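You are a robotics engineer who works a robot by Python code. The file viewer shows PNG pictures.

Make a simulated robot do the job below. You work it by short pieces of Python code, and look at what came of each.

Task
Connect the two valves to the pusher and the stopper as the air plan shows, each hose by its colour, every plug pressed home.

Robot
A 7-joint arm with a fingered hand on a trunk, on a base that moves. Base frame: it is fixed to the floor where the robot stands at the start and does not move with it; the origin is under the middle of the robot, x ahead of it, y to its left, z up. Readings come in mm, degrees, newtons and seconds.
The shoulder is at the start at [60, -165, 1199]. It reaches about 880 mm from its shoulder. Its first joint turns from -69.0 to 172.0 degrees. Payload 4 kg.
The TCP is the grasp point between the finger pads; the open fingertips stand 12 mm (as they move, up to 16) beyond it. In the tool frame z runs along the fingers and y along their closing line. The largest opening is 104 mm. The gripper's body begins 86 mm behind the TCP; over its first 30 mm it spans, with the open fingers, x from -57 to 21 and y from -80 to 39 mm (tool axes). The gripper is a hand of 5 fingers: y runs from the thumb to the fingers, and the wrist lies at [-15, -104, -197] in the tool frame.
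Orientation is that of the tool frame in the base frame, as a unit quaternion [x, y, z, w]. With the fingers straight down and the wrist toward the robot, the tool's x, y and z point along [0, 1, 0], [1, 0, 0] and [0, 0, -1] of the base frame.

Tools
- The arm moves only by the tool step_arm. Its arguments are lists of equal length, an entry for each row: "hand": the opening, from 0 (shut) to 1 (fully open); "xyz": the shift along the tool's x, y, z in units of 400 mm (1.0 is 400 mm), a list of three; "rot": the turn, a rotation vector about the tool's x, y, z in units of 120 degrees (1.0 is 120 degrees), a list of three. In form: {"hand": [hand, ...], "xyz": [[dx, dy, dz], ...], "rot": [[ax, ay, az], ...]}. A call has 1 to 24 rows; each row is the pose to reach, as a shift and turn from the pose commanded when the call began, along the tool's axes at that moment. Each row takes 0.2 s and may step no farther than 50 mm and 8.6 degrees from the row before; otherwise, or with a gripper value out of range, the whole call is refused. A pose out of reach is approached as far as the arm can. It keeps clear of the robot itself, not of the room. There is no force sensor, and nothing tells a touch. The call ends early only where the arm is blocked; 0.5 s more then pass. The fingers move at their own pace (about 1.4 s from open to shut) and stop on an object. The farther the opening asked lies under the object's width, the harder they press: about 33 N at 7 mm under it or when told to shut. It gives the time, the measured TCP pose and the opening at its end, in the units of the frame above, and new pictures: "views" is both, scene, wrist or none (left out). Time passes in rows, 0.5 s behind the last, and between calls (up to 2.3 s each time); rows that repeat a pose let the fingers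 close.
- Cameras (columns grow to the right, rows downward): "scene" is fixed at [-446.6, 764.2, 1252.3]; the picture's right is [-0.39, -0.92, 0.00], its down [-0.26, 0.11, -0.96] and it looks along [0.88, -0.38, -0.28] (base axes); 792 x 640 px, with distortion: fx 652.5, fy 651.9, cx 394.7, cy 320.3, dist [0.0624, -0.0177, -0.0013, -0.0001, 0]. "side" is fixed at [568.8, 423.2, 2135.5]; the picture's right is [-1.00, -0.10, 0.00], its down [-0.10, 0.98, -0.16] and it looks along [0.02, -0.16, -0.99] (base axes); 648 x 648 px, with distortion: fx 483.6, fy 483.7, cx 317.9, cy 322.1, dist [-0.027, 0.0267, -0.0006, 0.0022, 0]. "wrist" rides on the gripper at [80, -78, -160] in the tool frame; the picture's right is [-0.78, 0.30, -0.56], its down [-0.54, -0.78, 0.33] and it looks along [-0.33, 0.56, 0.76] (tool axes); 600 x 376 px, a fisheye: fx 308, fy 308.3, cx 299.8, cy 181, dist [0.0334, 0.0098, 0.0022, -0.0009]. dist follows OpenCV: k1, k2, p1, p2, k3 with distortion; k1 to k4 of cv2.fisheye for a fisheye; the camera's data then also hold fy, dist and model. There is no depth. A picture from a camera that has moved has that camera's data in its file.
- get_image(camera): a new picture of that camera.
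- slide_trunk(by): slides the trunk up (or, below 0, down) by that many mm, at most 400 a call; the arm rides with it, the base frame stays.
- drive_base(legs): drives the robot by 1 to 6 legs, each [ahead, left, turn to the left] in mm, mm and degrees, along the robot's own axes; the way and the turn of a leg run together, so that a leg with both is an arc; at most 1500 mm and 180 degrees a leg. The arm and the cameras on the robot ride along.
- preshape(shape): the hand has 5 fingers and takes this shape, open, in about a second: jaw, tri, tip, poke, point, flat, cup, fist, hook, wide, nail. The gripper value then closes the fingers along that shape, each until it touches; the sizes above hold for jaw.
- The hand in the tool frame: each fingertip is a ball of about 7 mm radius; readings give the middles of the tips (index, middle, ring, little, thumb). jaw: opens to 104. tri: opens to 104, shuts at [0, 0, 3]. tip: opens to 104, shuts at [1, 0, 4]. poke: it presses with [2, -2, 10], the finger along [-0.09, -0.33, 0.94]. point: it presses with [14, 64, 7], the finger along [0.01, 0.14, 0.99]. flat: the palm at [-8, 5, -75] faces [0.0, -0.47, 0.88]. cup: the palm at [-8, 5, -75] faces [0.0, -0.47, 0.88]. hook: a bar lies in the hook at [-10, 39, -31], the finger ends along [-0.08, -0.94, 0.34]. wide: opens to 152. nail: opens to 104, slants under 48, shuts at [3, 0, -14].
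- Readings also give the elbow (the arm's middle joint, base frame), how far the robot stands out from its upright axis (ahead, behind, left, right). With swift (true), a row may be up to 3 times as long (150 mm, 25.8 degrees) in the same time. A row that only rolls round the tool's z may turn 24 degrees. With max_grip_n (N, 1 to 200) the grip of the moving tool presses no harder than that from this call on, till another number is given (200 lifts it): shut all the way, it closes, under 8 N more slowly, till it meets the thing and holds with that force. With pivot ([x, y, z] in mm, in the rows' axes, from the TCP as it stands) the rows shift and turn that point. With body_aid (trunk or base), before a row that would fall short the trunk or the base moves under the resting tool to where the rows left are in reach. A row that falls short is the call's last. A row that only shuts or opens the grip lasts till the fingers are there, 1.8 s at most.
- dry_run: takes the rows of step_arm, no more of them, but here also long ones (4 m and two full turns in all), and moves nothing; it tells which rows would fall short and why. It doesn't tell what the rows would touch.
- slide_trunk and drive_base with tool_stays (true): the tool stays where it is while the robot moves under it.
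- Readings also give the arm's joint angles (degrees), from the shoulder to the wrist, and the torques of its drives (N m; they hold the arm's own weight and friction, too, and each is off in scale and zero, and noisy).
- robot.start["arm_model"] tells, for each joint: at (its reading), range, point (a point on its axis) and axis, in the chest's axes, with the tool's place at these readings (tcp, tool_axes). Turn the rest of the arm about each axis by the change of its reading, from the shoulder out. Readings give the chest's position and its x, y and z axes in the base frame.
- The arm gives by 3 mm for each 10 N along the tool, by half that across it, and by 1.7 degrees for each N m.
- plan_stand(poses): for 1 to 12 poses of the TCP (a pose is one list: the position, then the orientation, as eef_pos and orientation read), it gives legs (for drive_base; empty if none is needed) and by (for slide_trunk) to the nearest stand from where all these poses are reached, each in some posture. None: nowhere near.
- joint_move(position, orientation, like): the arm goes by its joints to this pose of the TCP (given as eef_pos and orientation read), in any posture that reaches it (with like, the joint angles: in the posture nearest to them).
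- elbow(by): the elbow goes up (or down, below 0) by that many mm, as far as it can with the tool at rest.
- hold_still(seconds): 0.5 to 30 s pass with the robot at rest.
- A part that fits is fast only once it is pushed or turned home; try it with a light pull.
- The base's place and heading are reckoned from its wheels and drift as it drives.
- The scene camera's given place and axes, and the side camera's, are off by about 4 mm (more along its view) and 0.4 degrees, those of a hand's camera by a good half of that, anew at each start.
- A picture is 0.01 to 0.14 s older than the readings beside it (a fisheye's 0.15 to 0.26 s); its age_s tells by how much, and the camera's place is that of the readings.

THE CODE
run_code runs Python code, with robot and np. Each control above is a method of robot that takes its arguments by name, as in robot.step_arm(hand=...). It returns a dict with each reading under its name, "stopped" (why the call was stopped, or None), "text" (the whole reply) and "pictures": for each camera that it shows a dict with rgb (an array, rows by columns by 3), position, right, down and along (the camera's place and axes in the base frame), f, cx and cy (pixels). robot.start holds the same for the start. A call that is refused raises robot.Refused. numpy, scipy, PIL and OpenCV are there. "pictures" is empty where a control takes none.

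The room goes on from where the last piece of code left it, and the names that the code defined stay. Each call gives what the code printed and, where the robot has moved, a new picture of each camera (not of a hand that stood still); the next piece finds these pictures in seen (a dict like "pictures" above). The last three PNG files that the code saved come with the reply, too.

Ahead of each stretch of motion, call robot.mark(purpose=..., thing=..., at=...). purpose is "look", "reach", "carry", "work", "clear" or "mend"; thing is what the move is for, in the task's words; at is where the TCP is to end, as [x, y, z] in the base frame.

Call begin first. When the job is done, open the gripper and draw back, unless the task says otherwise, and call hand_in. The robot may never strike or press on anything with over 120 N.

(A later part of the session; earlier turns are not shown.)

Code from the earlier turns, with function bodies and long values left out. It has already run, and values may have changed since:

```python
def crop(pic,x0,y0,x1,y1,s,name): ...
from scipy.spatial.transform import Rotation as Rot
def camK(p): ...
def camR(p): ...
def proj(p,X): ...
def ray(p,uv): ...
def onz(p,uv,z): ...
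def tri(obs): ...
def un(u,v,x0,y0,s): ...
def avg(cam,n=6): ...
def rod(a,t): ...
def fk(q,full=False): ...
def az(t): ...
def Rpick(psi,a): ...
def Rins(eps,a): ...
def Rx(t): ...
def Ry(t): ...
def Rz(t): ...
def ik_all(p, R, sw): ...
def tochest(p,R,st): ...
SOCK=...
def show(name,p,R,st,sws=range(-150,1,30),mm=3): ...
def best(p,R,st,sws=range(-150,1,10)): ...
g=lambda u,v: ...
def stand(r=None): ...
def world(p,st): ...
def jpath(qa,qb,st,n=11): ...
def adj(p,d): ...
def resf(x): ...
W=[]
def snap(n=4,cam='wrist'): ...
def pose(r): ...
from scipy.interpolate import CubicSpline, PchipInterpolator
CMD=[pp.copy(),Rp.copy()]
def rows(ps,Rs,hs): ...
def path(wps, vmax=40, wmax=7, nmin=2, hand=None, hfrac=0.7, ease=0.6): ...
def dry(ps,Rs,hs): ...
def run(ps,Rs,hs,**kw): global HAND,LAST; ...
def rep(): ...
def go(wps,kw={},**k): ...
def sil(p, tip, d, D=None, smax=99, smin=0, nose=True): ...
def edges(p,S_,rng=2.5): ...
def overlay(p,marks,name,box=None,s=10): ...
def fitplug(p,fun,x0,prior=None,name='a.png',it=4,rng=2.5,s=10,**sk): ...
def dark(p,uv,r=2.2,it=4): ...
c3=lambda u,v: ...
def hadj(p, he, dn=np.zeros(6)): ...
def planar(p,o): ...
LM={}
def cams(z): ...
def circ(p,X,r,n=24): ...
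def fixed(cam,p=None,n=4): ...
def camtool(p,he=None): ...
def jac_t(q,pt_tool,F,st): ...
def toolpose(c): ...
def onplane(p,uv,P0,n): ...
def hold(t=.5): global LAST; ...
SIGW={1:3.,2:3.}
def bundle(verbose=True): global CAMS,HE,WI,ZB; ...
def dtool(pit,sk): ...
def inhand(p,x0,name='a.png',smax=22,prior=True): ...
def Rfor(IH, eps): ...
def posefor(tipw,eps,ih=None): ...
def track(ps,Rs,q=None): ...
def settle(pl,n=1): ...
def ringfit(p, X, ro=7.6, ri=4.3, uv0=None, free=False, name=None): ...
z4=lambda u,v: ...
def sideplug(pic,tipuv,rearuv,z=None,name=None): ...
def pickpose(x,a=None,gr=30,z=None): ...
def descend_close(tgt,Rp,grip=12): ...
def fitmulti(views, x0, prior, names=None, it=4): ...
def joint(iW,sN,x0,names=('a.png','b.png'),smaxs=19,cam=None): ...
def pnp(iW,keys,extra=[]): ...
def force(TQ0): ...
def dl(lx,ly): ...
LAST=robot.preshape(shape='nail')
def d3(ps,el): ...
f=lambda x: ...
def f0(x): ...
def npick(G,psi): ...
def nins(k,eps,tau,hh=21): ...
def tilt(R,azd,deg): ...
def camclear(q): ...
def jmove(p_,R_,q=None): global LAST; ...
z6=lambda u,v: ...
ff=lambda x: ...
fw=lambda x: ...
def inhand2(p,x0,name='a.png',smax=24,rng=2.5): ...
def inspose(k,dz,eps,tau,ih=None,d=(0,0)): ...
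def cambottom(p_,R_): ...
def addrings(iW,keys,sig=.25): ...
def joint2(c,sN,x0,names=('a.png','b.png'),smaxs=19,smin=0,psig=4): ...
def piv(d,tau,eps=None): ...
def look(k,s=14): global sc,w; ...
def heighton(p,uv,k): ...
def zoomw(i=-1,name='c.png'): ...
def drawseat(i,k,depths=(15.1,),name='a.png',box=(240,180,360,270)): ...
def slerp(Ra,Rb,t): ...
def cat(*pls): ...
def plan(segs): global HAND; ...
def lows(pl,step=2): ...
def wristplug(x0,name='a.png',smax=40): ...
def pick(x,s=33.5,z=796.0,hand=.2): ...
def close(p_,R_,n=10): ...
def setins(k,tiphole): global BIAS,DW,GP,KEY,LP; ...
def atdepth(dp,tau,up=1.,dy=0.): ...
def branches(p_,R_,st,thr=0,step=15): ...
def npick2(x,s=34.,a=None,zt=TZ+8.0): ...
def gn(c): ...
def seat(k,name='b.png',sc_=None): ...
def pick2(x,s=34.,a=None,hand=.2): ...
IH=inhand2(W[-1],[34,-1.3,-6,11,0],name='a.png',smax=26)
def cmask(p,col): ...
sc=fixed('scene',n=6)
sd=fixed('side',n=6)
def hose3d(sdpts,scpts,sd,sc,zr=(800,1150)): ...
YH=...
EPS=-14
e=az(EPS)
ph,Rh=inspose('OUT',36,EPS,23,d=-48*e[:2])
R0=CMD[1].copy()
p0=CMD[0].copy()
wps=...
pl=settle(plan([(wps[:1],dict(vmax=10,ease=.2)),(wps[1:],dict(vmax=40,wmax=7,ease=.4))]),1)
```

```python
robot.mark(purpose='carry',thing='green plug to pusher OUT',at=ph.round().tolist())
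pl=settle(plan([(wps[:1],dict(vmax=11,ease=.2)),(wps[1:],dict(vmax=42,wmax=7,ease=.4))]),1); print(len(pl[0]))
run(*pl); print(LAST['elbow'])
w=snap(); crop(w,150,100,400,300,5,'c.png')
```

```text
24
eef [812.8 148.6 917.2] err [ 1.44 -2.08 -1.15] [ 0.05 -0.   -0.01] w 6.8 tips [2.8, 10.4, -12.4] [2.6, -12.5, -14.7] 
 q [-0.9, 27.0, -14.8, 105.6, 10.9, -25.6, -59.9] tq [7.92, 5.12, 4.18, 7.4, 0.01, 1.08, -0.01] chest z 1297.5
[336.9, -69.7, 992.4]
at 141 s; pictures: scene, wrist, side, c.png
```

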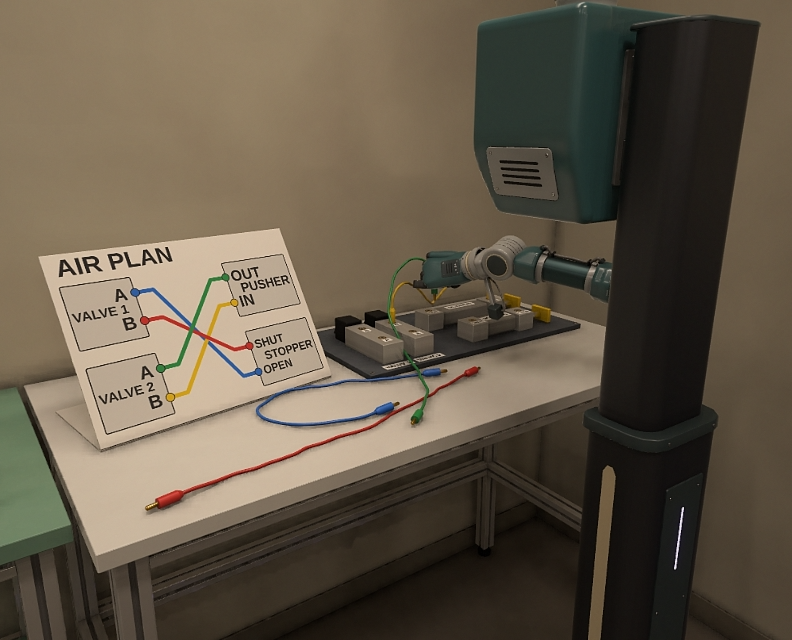

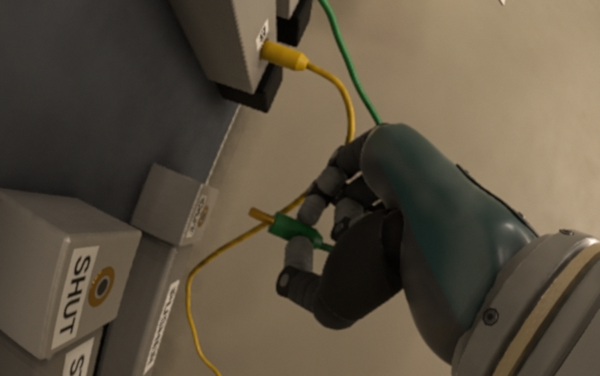

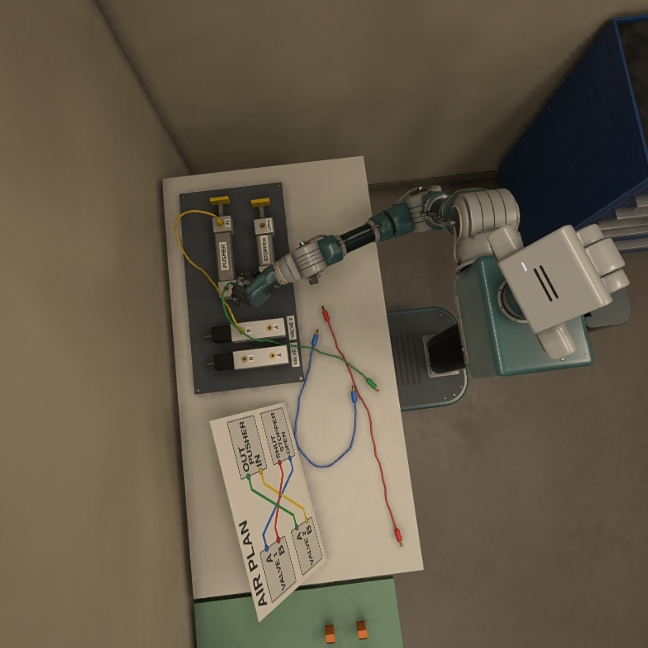

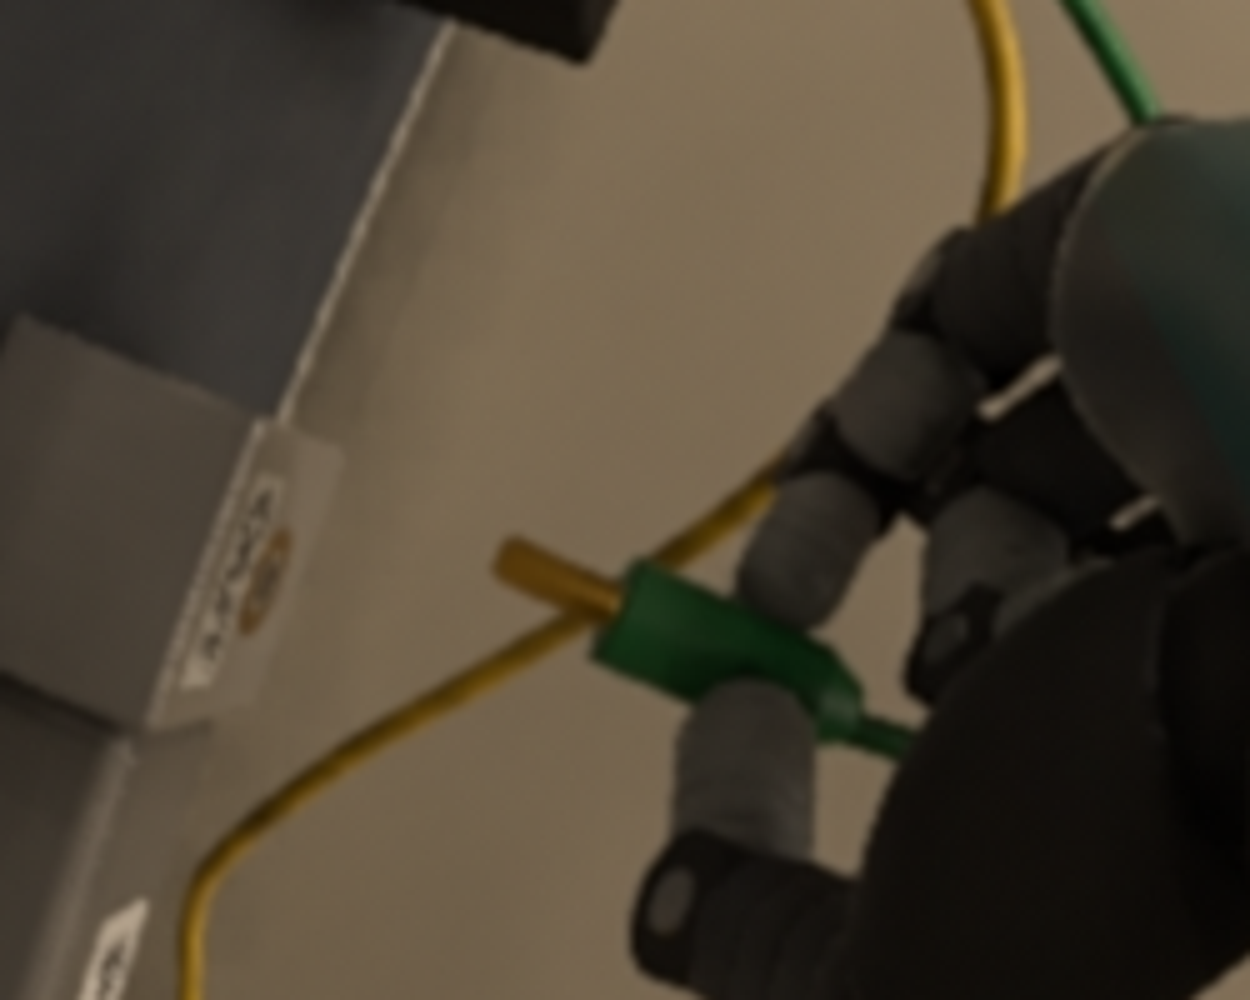

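```python
iW=len(W)-1; SIGW[iW]=1.5
addrings(iW,['OUT','SHUT']); o=bundle(False); print({k:LM[k].round(1) for k in SOCK},HE)
sN=fixed('scene',n=8)
IH=inhand2(W[-1],IH,name=None,smax=26)
IH,tip,dw,pt,Rt=joint2(CAMS[iW],sN,IH,smaxs=19)
print('tool-cmd',pt-CMD[0],np.degrees(Rot.from_matrix(Rt@CMD[1].T).as_rotvec()))
```

```text
OUT ring-pred [ 0.58 -0.28]
SHUT ring-pred [-1.24  1.98]
{'V1A': array([695.4, 313.9, 852.6]), 'V1B': array([768.9, 329.7, 852.6]), 'V2A': array([711.1, 240.3, 852.7]), 'V2B': array([784.8, 256.1, 852.7]), 'OUT': array([839.6, 142.8, 852.8]), 'IN': array([879.1, -39.5, 852.8]), 'SHUT': array([733.2,  89.1, 852.7]), 'OPEN': array([761.9, -43.9, 852.7])} [-0.4   0.38 -0.14 -0.07  0.2   0.28]
fit rms px 0.22 n 31 / 31
in hand [34.14 -1.94 -3.04 12.3  -0.93] at the tips [ 2.8  -1.42 -9.88]
in hand [34.62 -2.72 -4.62 11.54 -1.31  0.15  0.  ] +- [0.24 0.43 0.88 1.62 0.84 0.45 0.29] at tips [  2.8   -1.98 -11.12] 
 tip [794.04 150.31 887.82] lean deg [-11.48   1.6 ]
tool-cmd [ 0.66 -2.1  -0.52] [ 0.11  0.13 -0.04]
at 141 s; pictures: a.png, b.png
```

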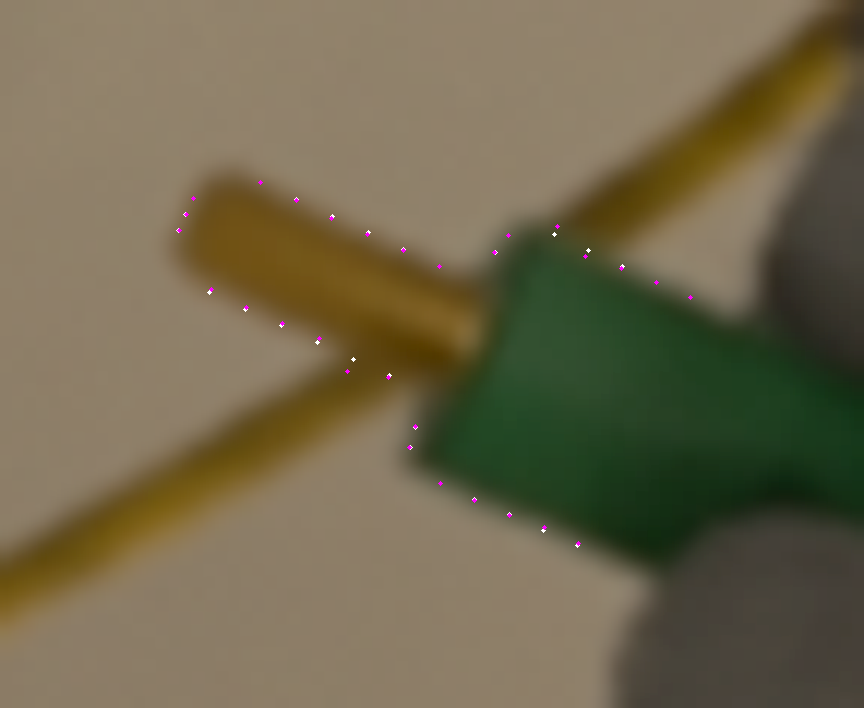

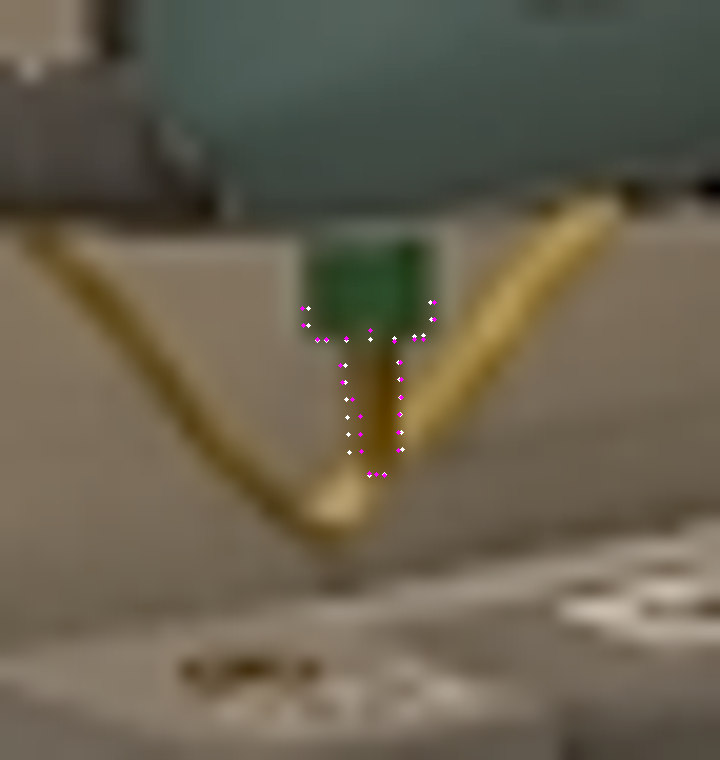

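```python
off=(pt-CMD[0])*.5
w_=[inspose('OUT',13,EPS,15,d=-36*e[:2]),inspose('OUT',7,EPS,12.5,d=-6*e[:2]),inspose('OUT',2.2,EPS,12)]
w_=[(a-off,b) for a,b in w_]
pl=settle(path(w_,vmax=9,wmax=3,ease=.7),2); t=dry(*pl); print(len(pl[0]),t,cambottom(*w_[-1]))
if t.startswith('every'):
    robot.mark(purpose='carry',thing='green plug to pusher OUT',at=w_[-1][0].round().tolist())
    run(*pl); TQ0=np.array(LAST['joint torques']); look('OUT')
    p=hadj(W[-1],HE); pt,Rt=toolpose(p); print('tip-hole',pt+Rt@IH[:3]-LM['OUT'])
```

```text
10 every row is in reach
fingertips at the last pose, as now bent (base frame): [[841.0, 156.0, 888.0], [798.0, 154.0, 909.0], [794.0, 154.0, 926.0], [790.0, 153.0, 939.0], [834.0, 135.0, 888.0]] 821.832648627853
eef [850.9 143.8 888.6] err [-0.44  0.1   0.48] [0.04 0.26 0.12] w 6.0 tips [4.2, 9.1, -13.1] [2.6, -12.5, -14.7] 
 q [2.2, 22.5, -15.0, 90.5, 3.3, -7.1, -63.4] tq [9.54, 4.64, 3.52, 7.27, 0.09, 0.97, 0.07] chest z 1297.5
tip-hole [-1.61  0.38  2.05]
at 143 s; pictures: scene, wrist, side, a.png, c.png
```

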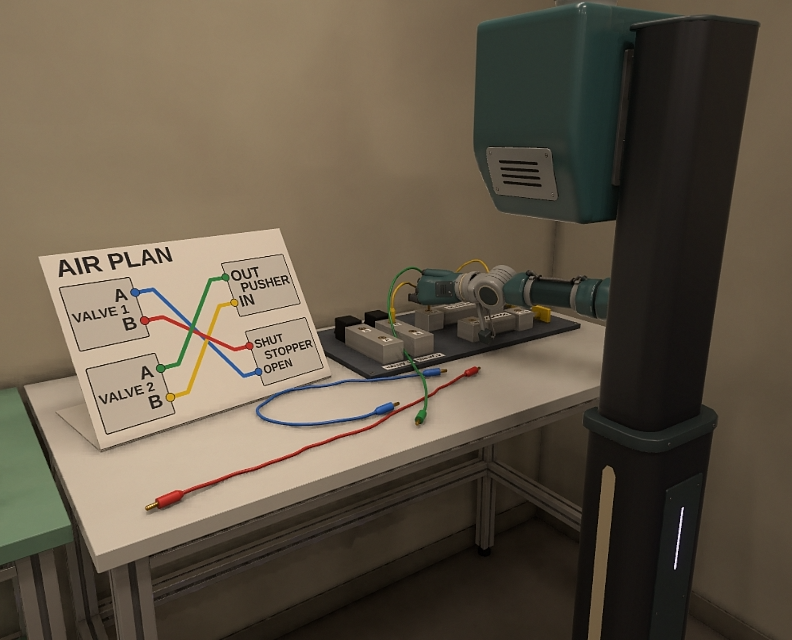

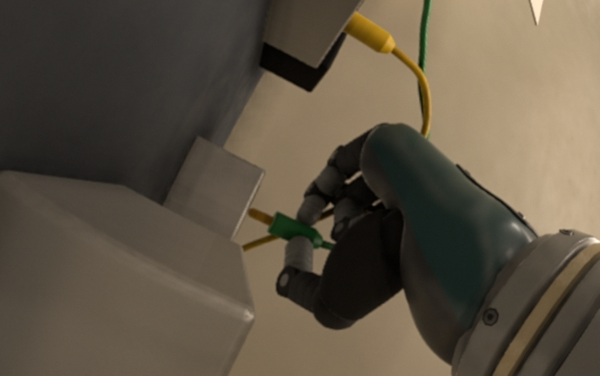

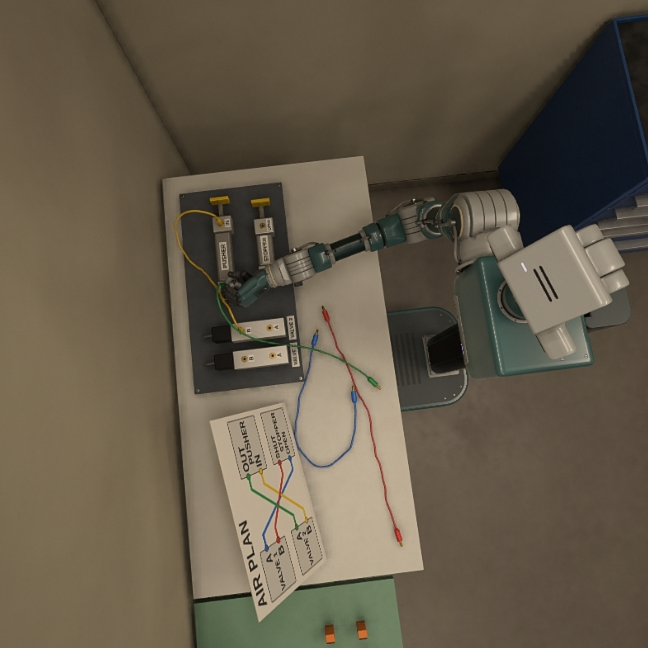

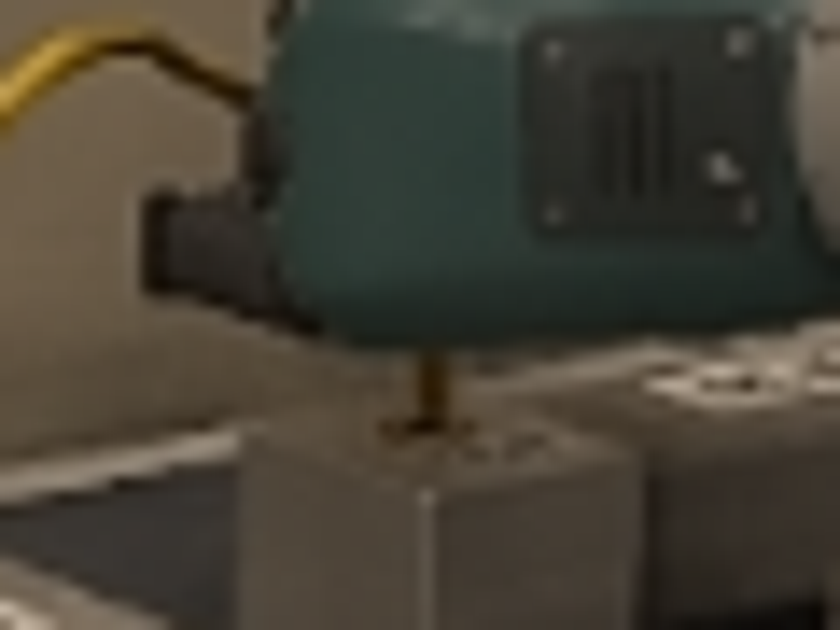

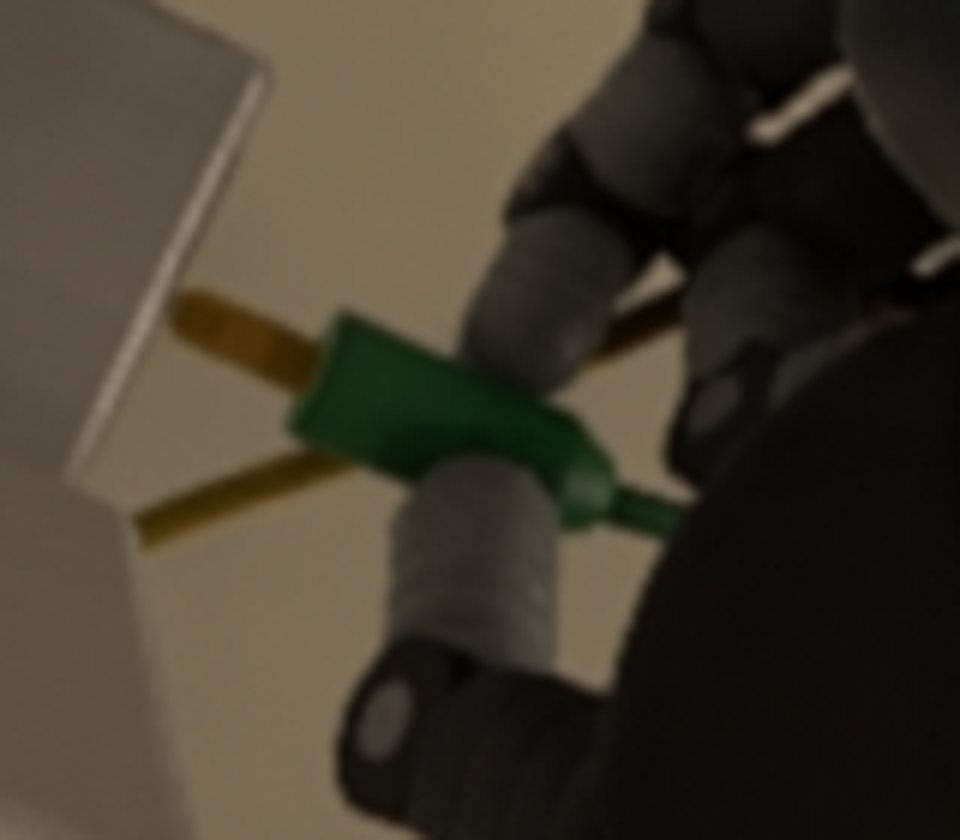

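```python
setins('OUT',[-1.3,-.2,2.0])
w_=[atdepth(0,12.3,0),atdepth(4.5,13,.3),atdepth(11,14.5,1,-.5)]
print([round(cambottom(*a),1) for a in w_])
robot.mark(purpose='work',thing='green plug into pusher OUT',at=atdepth(15,18)[0].round().tolist())
run(*settle(path(w_,vmax=2.4,ease=.2),1),max_grip_n=15)
print(force(TQ0),cambottom(*CMD)); look('OUT'); drawseat(-1,'OUT',(15.1,9),name='c.png')
```

```text
L 32.48084677529194 GP [  2.8   -1.98 -11.12] bias [0.97 1.25 0.46] lean [-0.76 -1.16]
[np.float64(820.8), np.float64(818.6), np.float64(816.9)]
eef [851.8 142.9 876.6] err [-0.3   0.14  1.97] [-0.03  0.08  0.16] w 4.9 tips [4.7, 10.4, -13.2] [1.3, -13.3, -15.4] 
 q [3.2, 23.3, -16.3, 88.8, 4.6, -7.5, -62.3] tq [6.8, 5.59, 3.47, 4.13, 0.16, -0.21, 0.13] chest z 1296.5
[-0.87  2.26  5.08] 816.9119599019806
at 144 s; pictures: scene, wrist, side, a.png, c.png
```

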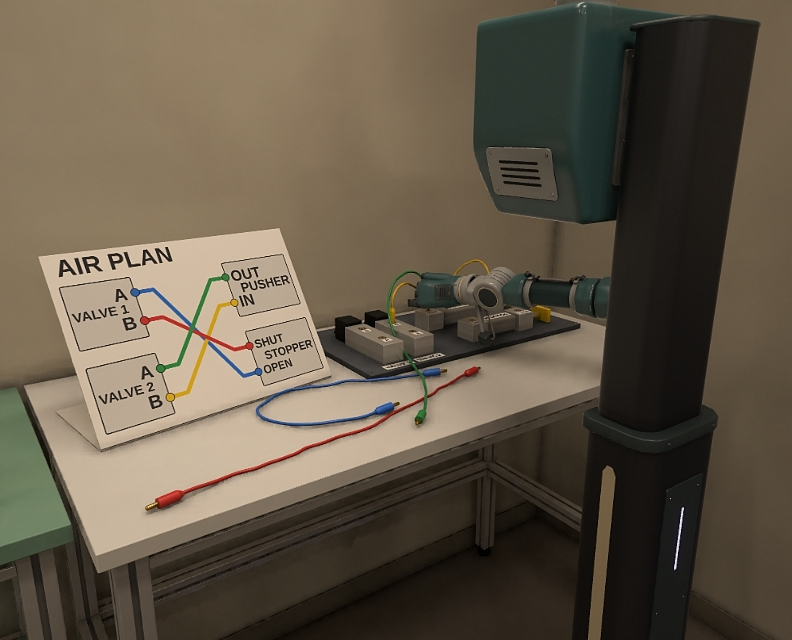

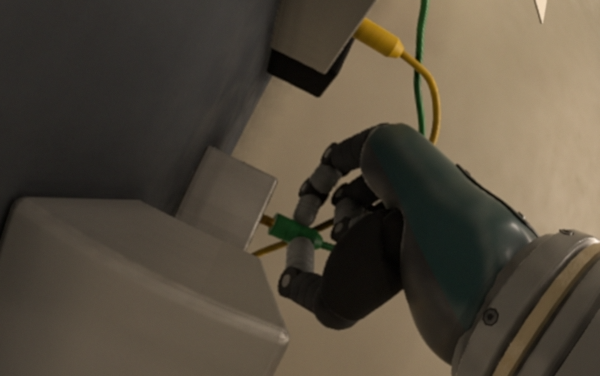

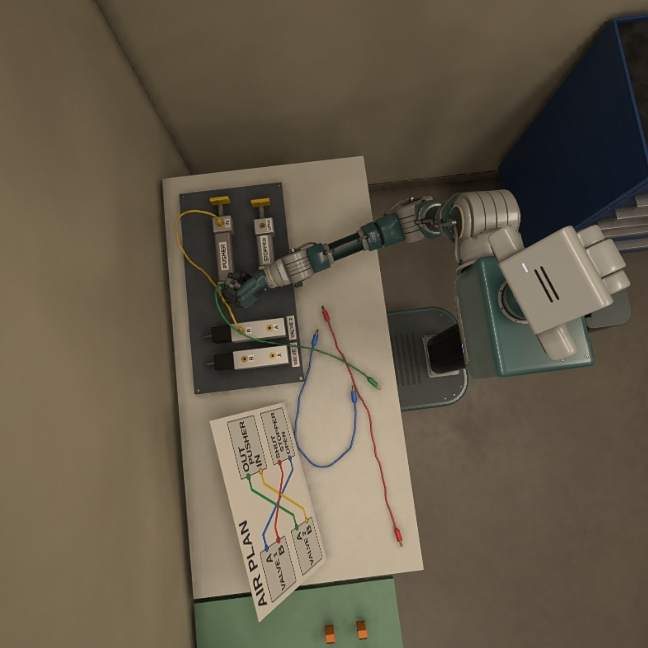

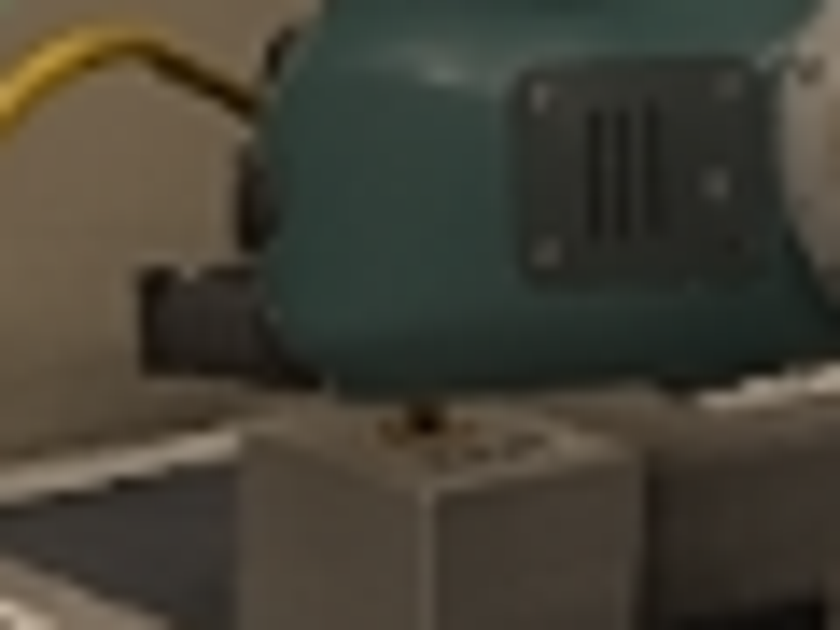

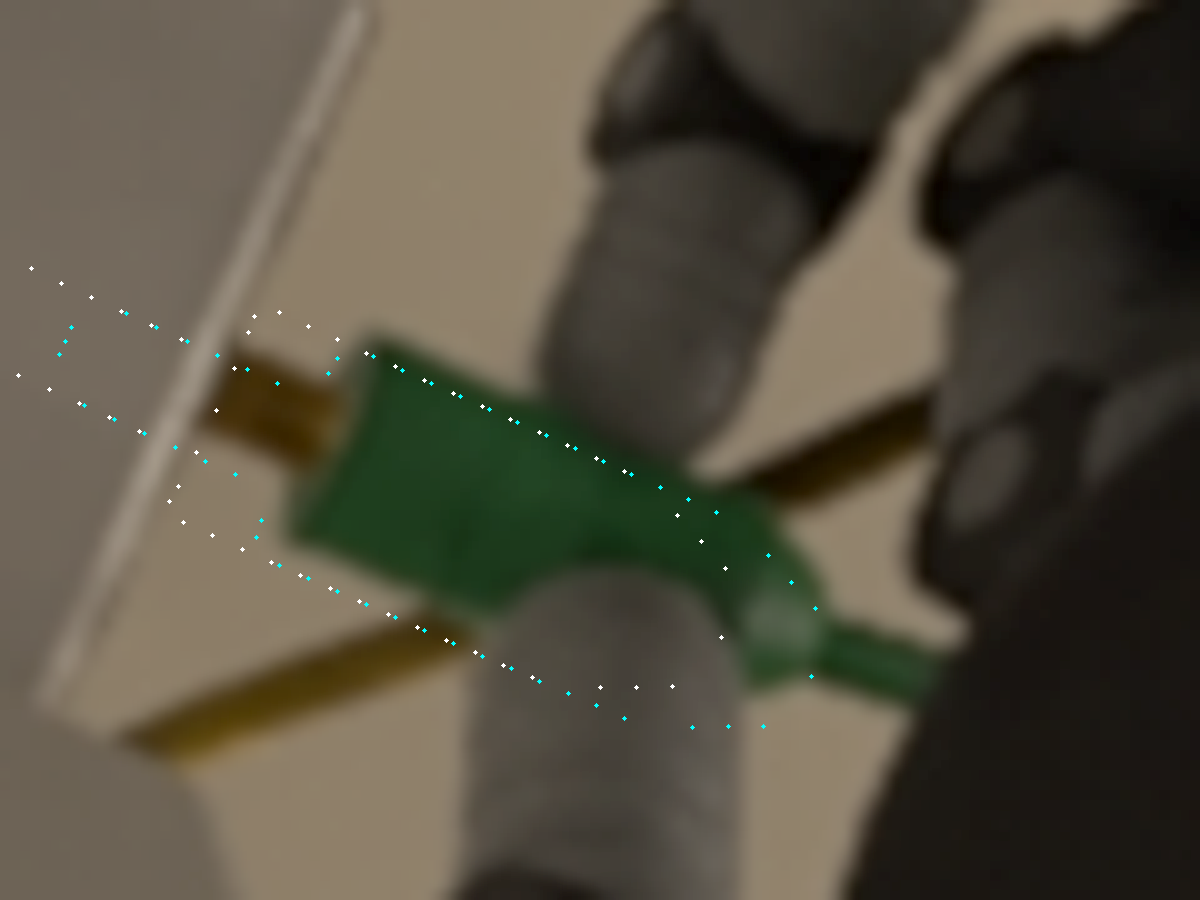

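```python
w_=[atdepth(15,15.8,1,-1.6),atdepth(27.5,18.5,1,-1.8)]
print([round(cambottom(*a),1) for a in w_])
run(*settle(path(w_,vmax=2.2,ease=.2),2),max_grip_n=19)
print(force(TQ0),cambottom(*pose(LAST))); look('OUT'); drawseat(-1,'OUT',(15.1,11),name='c.png')
```

```text
[np.float64(817.2), np.float64(813.5)]
eef [850.8 142.6 864.8] err [-0.95  1.1   7.47] [ 0.42 -0.35  0.18] w 5.0 tips [4.4, 8.4, -12.6] [-0.9, -12.9, -15.1] 
 q [4.4, 24.9, -18.3, 87.7, 7.3, -9.3, -60.1] tq [3.76, 5.29, 2.7, 0.16, 0.23, -1.26, 0.21] chest z 1296.7
[-4.78  2.35 12.26] 819.4314031436825
at 146 s; pictures: scene, wrist, side, a.png, c.png
```

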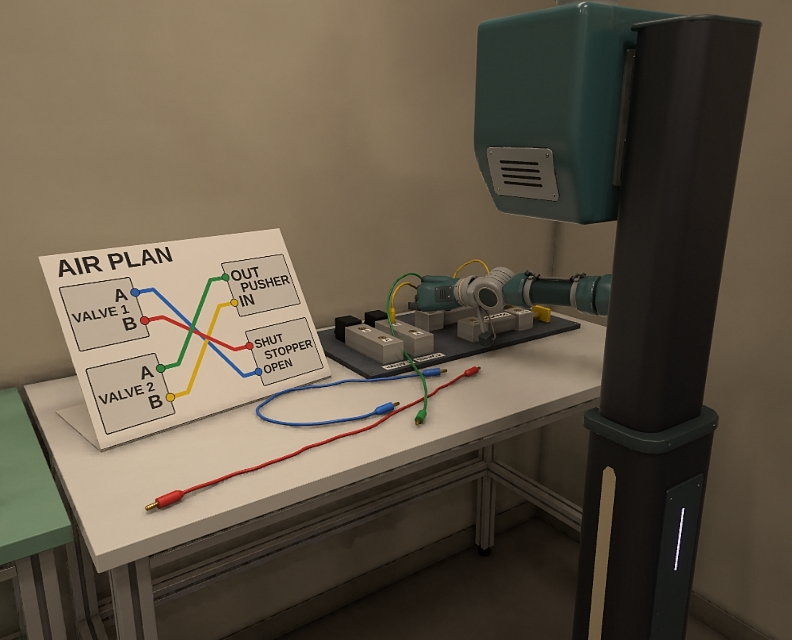

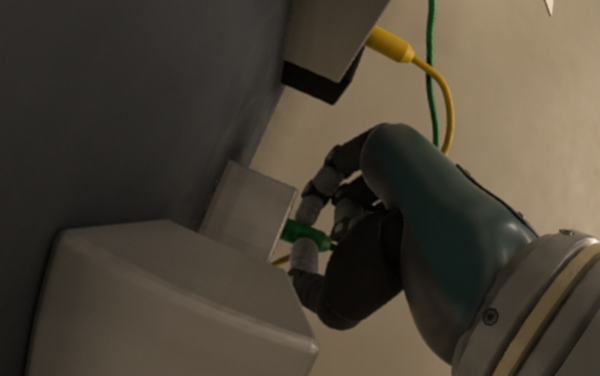

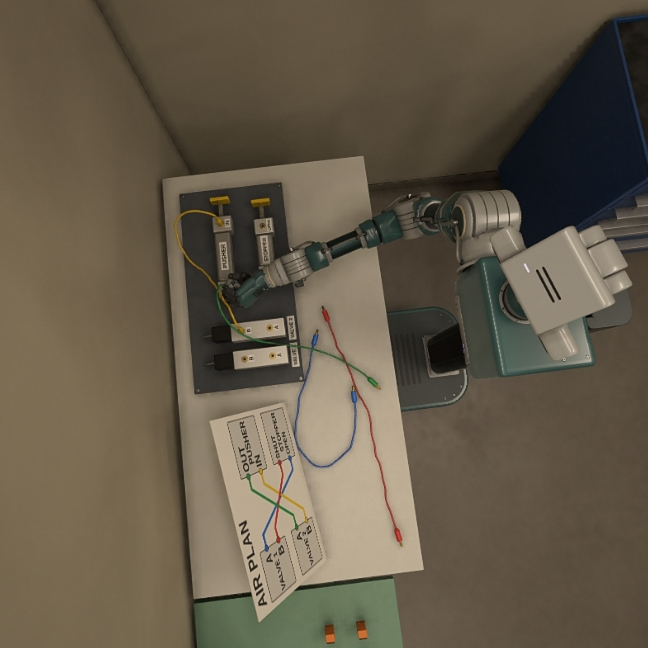

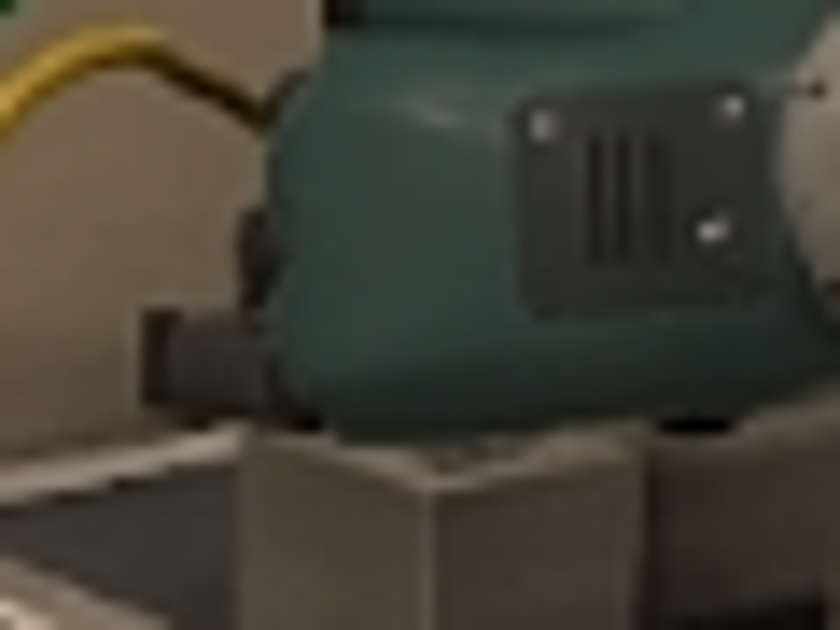

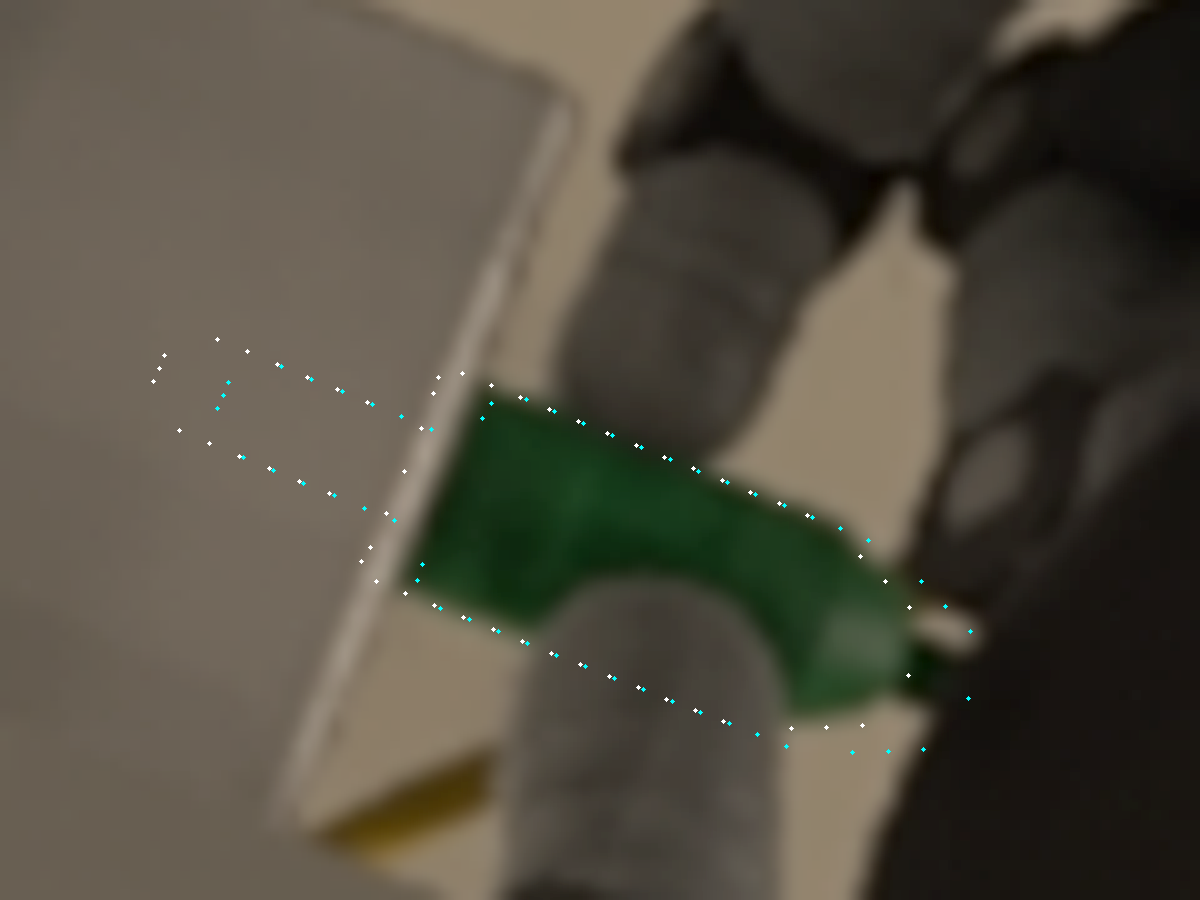

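```python
robot.mark(purpose='work',thing='light pull on the green plug in pusher OUT',at=atdepth(15,18.5)[0].round().tolist())
pl=plan([([atdepth(29.5,18.7,1,-1.2)],dict(vmax=1.5,ease=.2)),([atdepth(15.5,18.7,1,-.5)],dict(vmax=4,ease=.5))])
run(*settle(pl,2),max_grip_n=19)
print(force(TQ0),cambottom(*pose(LAST))); w=snap(); drawseat(-1,'OUT',(15.1,11),name='c.png')
sd=fixed('side',n=6); crop(sd,280,290,420,430,8,'a.png')
```

```text
eef [850.9 144.  867.2] err [-1.16  1.24 -2.09] [0.06 0.23 0.17] w 4.9 tips [4.5, 8.5, -13.6] [1.0, -13.1, -15.2] 
 q [4.2, 25.2, -18.2, 89.0, 7.2, -11.0, -59.8] tq [11.58, 5.59, 6.8, 8.1, -0.45, 1.57, -0.19] chest z 1297.0
[-1.21  3.63 -4.3 ] 824.9590687278017
at 148 s; pictures: scene, wrist, side, c.png, a.png
```

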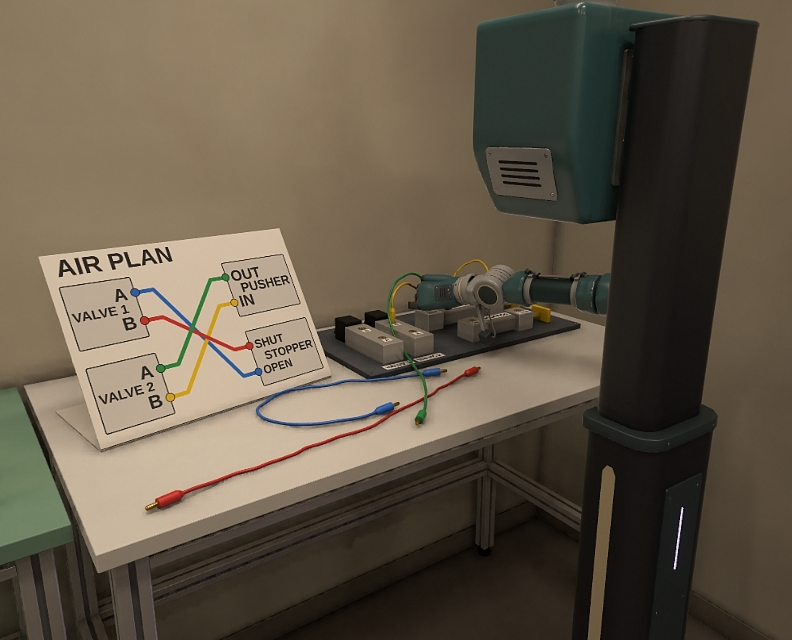

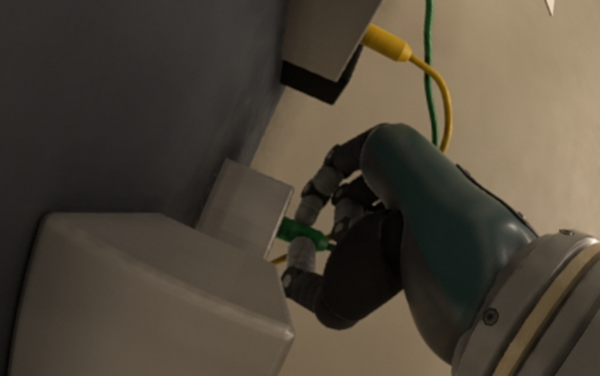

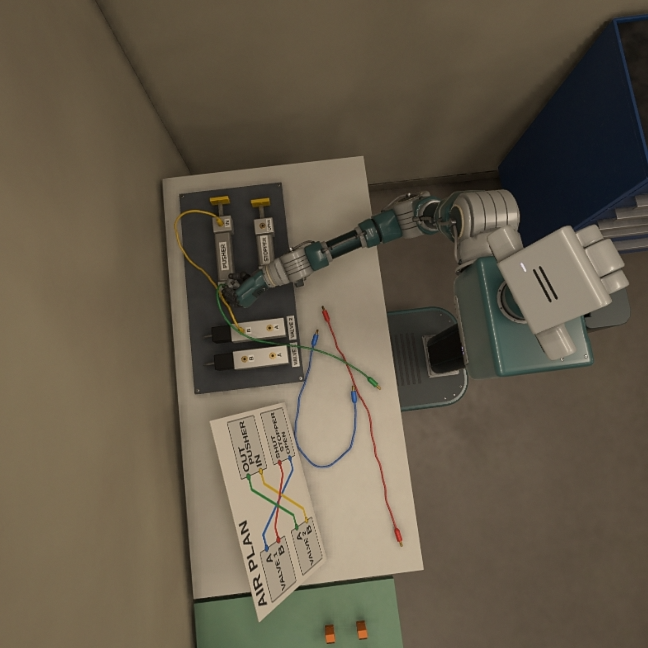

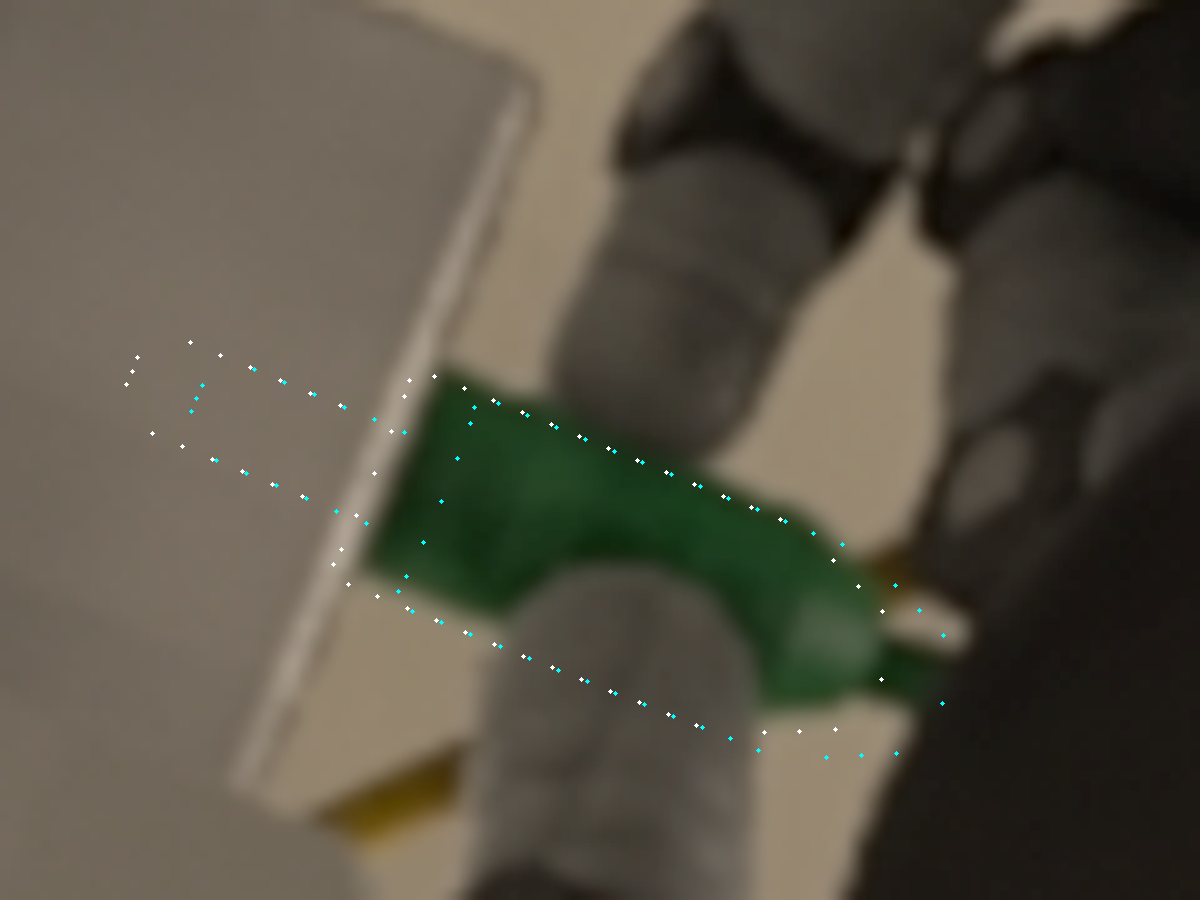

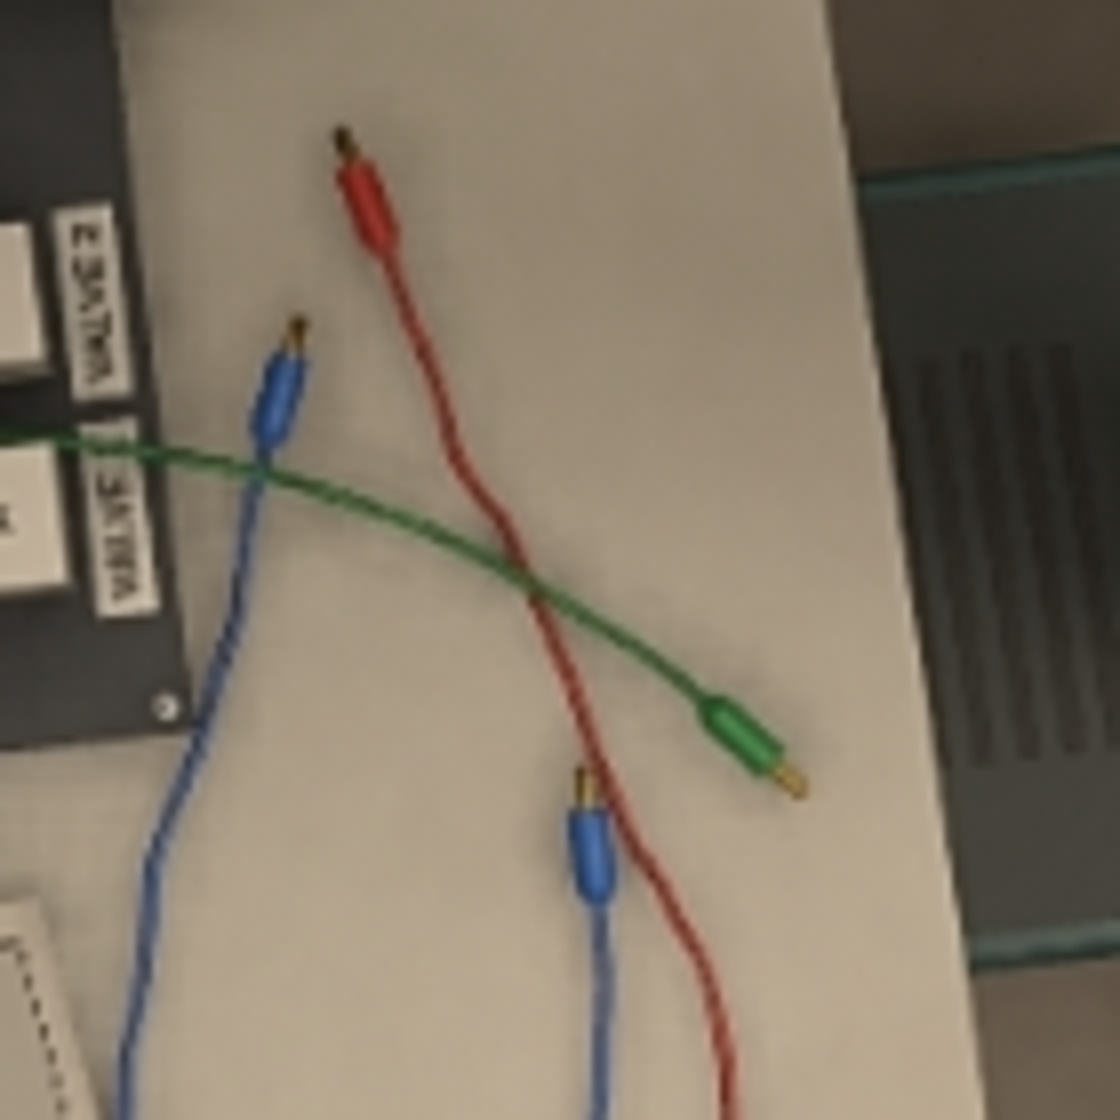

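```python
gL=sideplug(sd,un(803,795,280,290,8),un(703,703,280,290,8),name='a.png')
pG,Rg=npick2(gL); print(pG); branches(pG,Rg,stand(),8)
p0=CMD[0]+[0,0,-2]; R0=CMD[1].copy(); e=az(EPS)
wps=[(p0-45*e+[0,0,24],Rins(EPS,22)),(np.array([670,185,935.]),slerp(R0,Rg,.3)),(np.array([510,290,905.]),slerp(R0,Rg,.78)),(pG+[0,0,42],Rg)]
pl=settle(plan([(wps[:1],dict(vmax=20,ease=.5)),(wps[1:]+[(pG,Rg)],dict(vmax=42,wmax=7,ease=.5))]),1)
print(len(pl[0])); lows(pl,2); print(dry(*pl))
for eps in (-5,5,14):
  p_,R_=inspose('V2A',2,eps,12); print(eps,(p_+R_@[84,-85,-170]).round(),cambottom(p_,R_)); branches(p_,R_,stand(),25,20)
```

```text
fit rms px 0.26 n 54 / 54
[398.77 374.52 809.  ] 142.27791624427067 [397.6  373.93 143.22]
[424.89 354.15 795.79]
L 370
   -90 [  60.   22. -130.  119.   -6.  -56.  102.] 17.1
   -75 [  49.   29. -117.  119.   -4.  -55.   86.] 25.1
   -60 [  35.   33. -101.  119.   -1.  -54.   70.] 25.1
   -45 [ 20.  34. -84. 119.   1. -54.  54.] 25.1
   -30 [  5.  31. -68. 119.   4. -55.  38.] 25.1
   -15 [ -7.  25. -54. 119.   6. -56.  21.] 25.1
   0 [-17.  17. -43. 119.   8. -58.   6.] 25.1
   15 [-25.   7. -33. 119.   9. -59. -10.] 25.1
19
tcp [839. 146. 876.] low [774.  92. 868.] cam [648. 113. 854.] 836
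tcp [808. 154. 891.] low [775. 229. 886.] cam [617. 121. 877.] 860
tcp [757. 162. 913.] low [744. 139. 912.] cam [563. 136. 920.] 904
tcp [690. 178. 933.] low [676. 157. 933.] cam [499. 160. 970.] 955
tcp [625. 206. 933.] low [610. 185. 933.] cam [ 445.  193. 1008.] 996
tcp [566. 247. 922.] low [550. 227. 924.] cam [ 408.  233. 1036.] 1023
tcp [509. 291. 905.] low [492. 271. 908.] cam [ 380.  271. 1050.] 1038
tcp [442. 341. 868.] low [425. 322. 872.] cam [ 341.  313. 1032.] 1021
tcp [425. 354. 820.] low [408. 335. 826.] cam [340. 320. 992.] 982
tcp [425. 354. 796.] low [408. 335. 801.] cam [340. 320. 968.] 957
every row is in reach
fingertips at the last pose, as now bent (base frame): [[429.0, 363.0, 810.0], [439.0, 340.0, 851.0], [452.0, 329.0, 855.0], [462.0, 319.0, 858.0], [419.0, 343.0, 811.0]]
-5 [533. 173. 841.] 821.2996552028113
L 431
   -100 [  52.   43. -113.  106.  -55.  -62.   40.] 33.7
   -100 [  52.   43. -113.  106.  125.   62. -140.] 32.2
   -80 [ 31.  46. -85. 106. -60. -49.  30.] 38.2
   -60 [ 11.  41. -59. 106. -63. -34.  18.] 38.2
   -40 [ -4.  31. -37. 106. -58. -20.  -0.] 38.2
   -20 [-12.  17. -21. 106. -16.  -9. -55.] 38.2
   0 [ -16.    2.   -8.  106.   52.  -15. -136.] 25.3
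   0 [ -16.    2.   -8.  106. -128.   15.   44.] 25.3
5 [547. 143. 841.] 821.2996552028113
L 435
   -100 [  48.   49. -106.  105.  -67.  -47.   45.] 39.4
   -100 [  48.   49. -106.  105.  113.   47. -135.] 37.1
   -80 [ 24.  49. -75. 105. -71. -32.  36.] 39.4
   -80 [  24.   49.  -75.  105.  109.   32. -144.] 28.0
   -60 [  5.  42. -48. 105. -71. -16.  23.] 39.4
   -40 [ -7.  30. -28. 105.  -2.  -4. -59.] 39.4
   -20 [ -13.   15.  -13.  105.   71.  -16. -144.] 28.0
   -20 [ -13.   15.  -13.  105. -109.   16.   36.] 38.3
14 [564. 119. 841.] 821.2996552028113
L 445
   -100 [ 44.  52. -99. 102. -82. -35.  56.] 41.6
   -100 [  44.   52.  -99.  102.   98.   35. -124.] 41.6
   -80 [ 20.  50. -67. 102. -93. -19.  55.] 41.6
   -80 [  20.   50.  -67.  102.   87.   19. -125.] 41.6
   -60 [  2.  41. -41. 102.  35.   4. -85.] 41.6
   -40 [ -7.  29. -22. 102. -82.  15.  21.] 41.6
   -20 [-12.  14.  -7. 102. -95.  31.  22.] 36.9
at 148 s; pictures: scene, wrist, side, a.png
```

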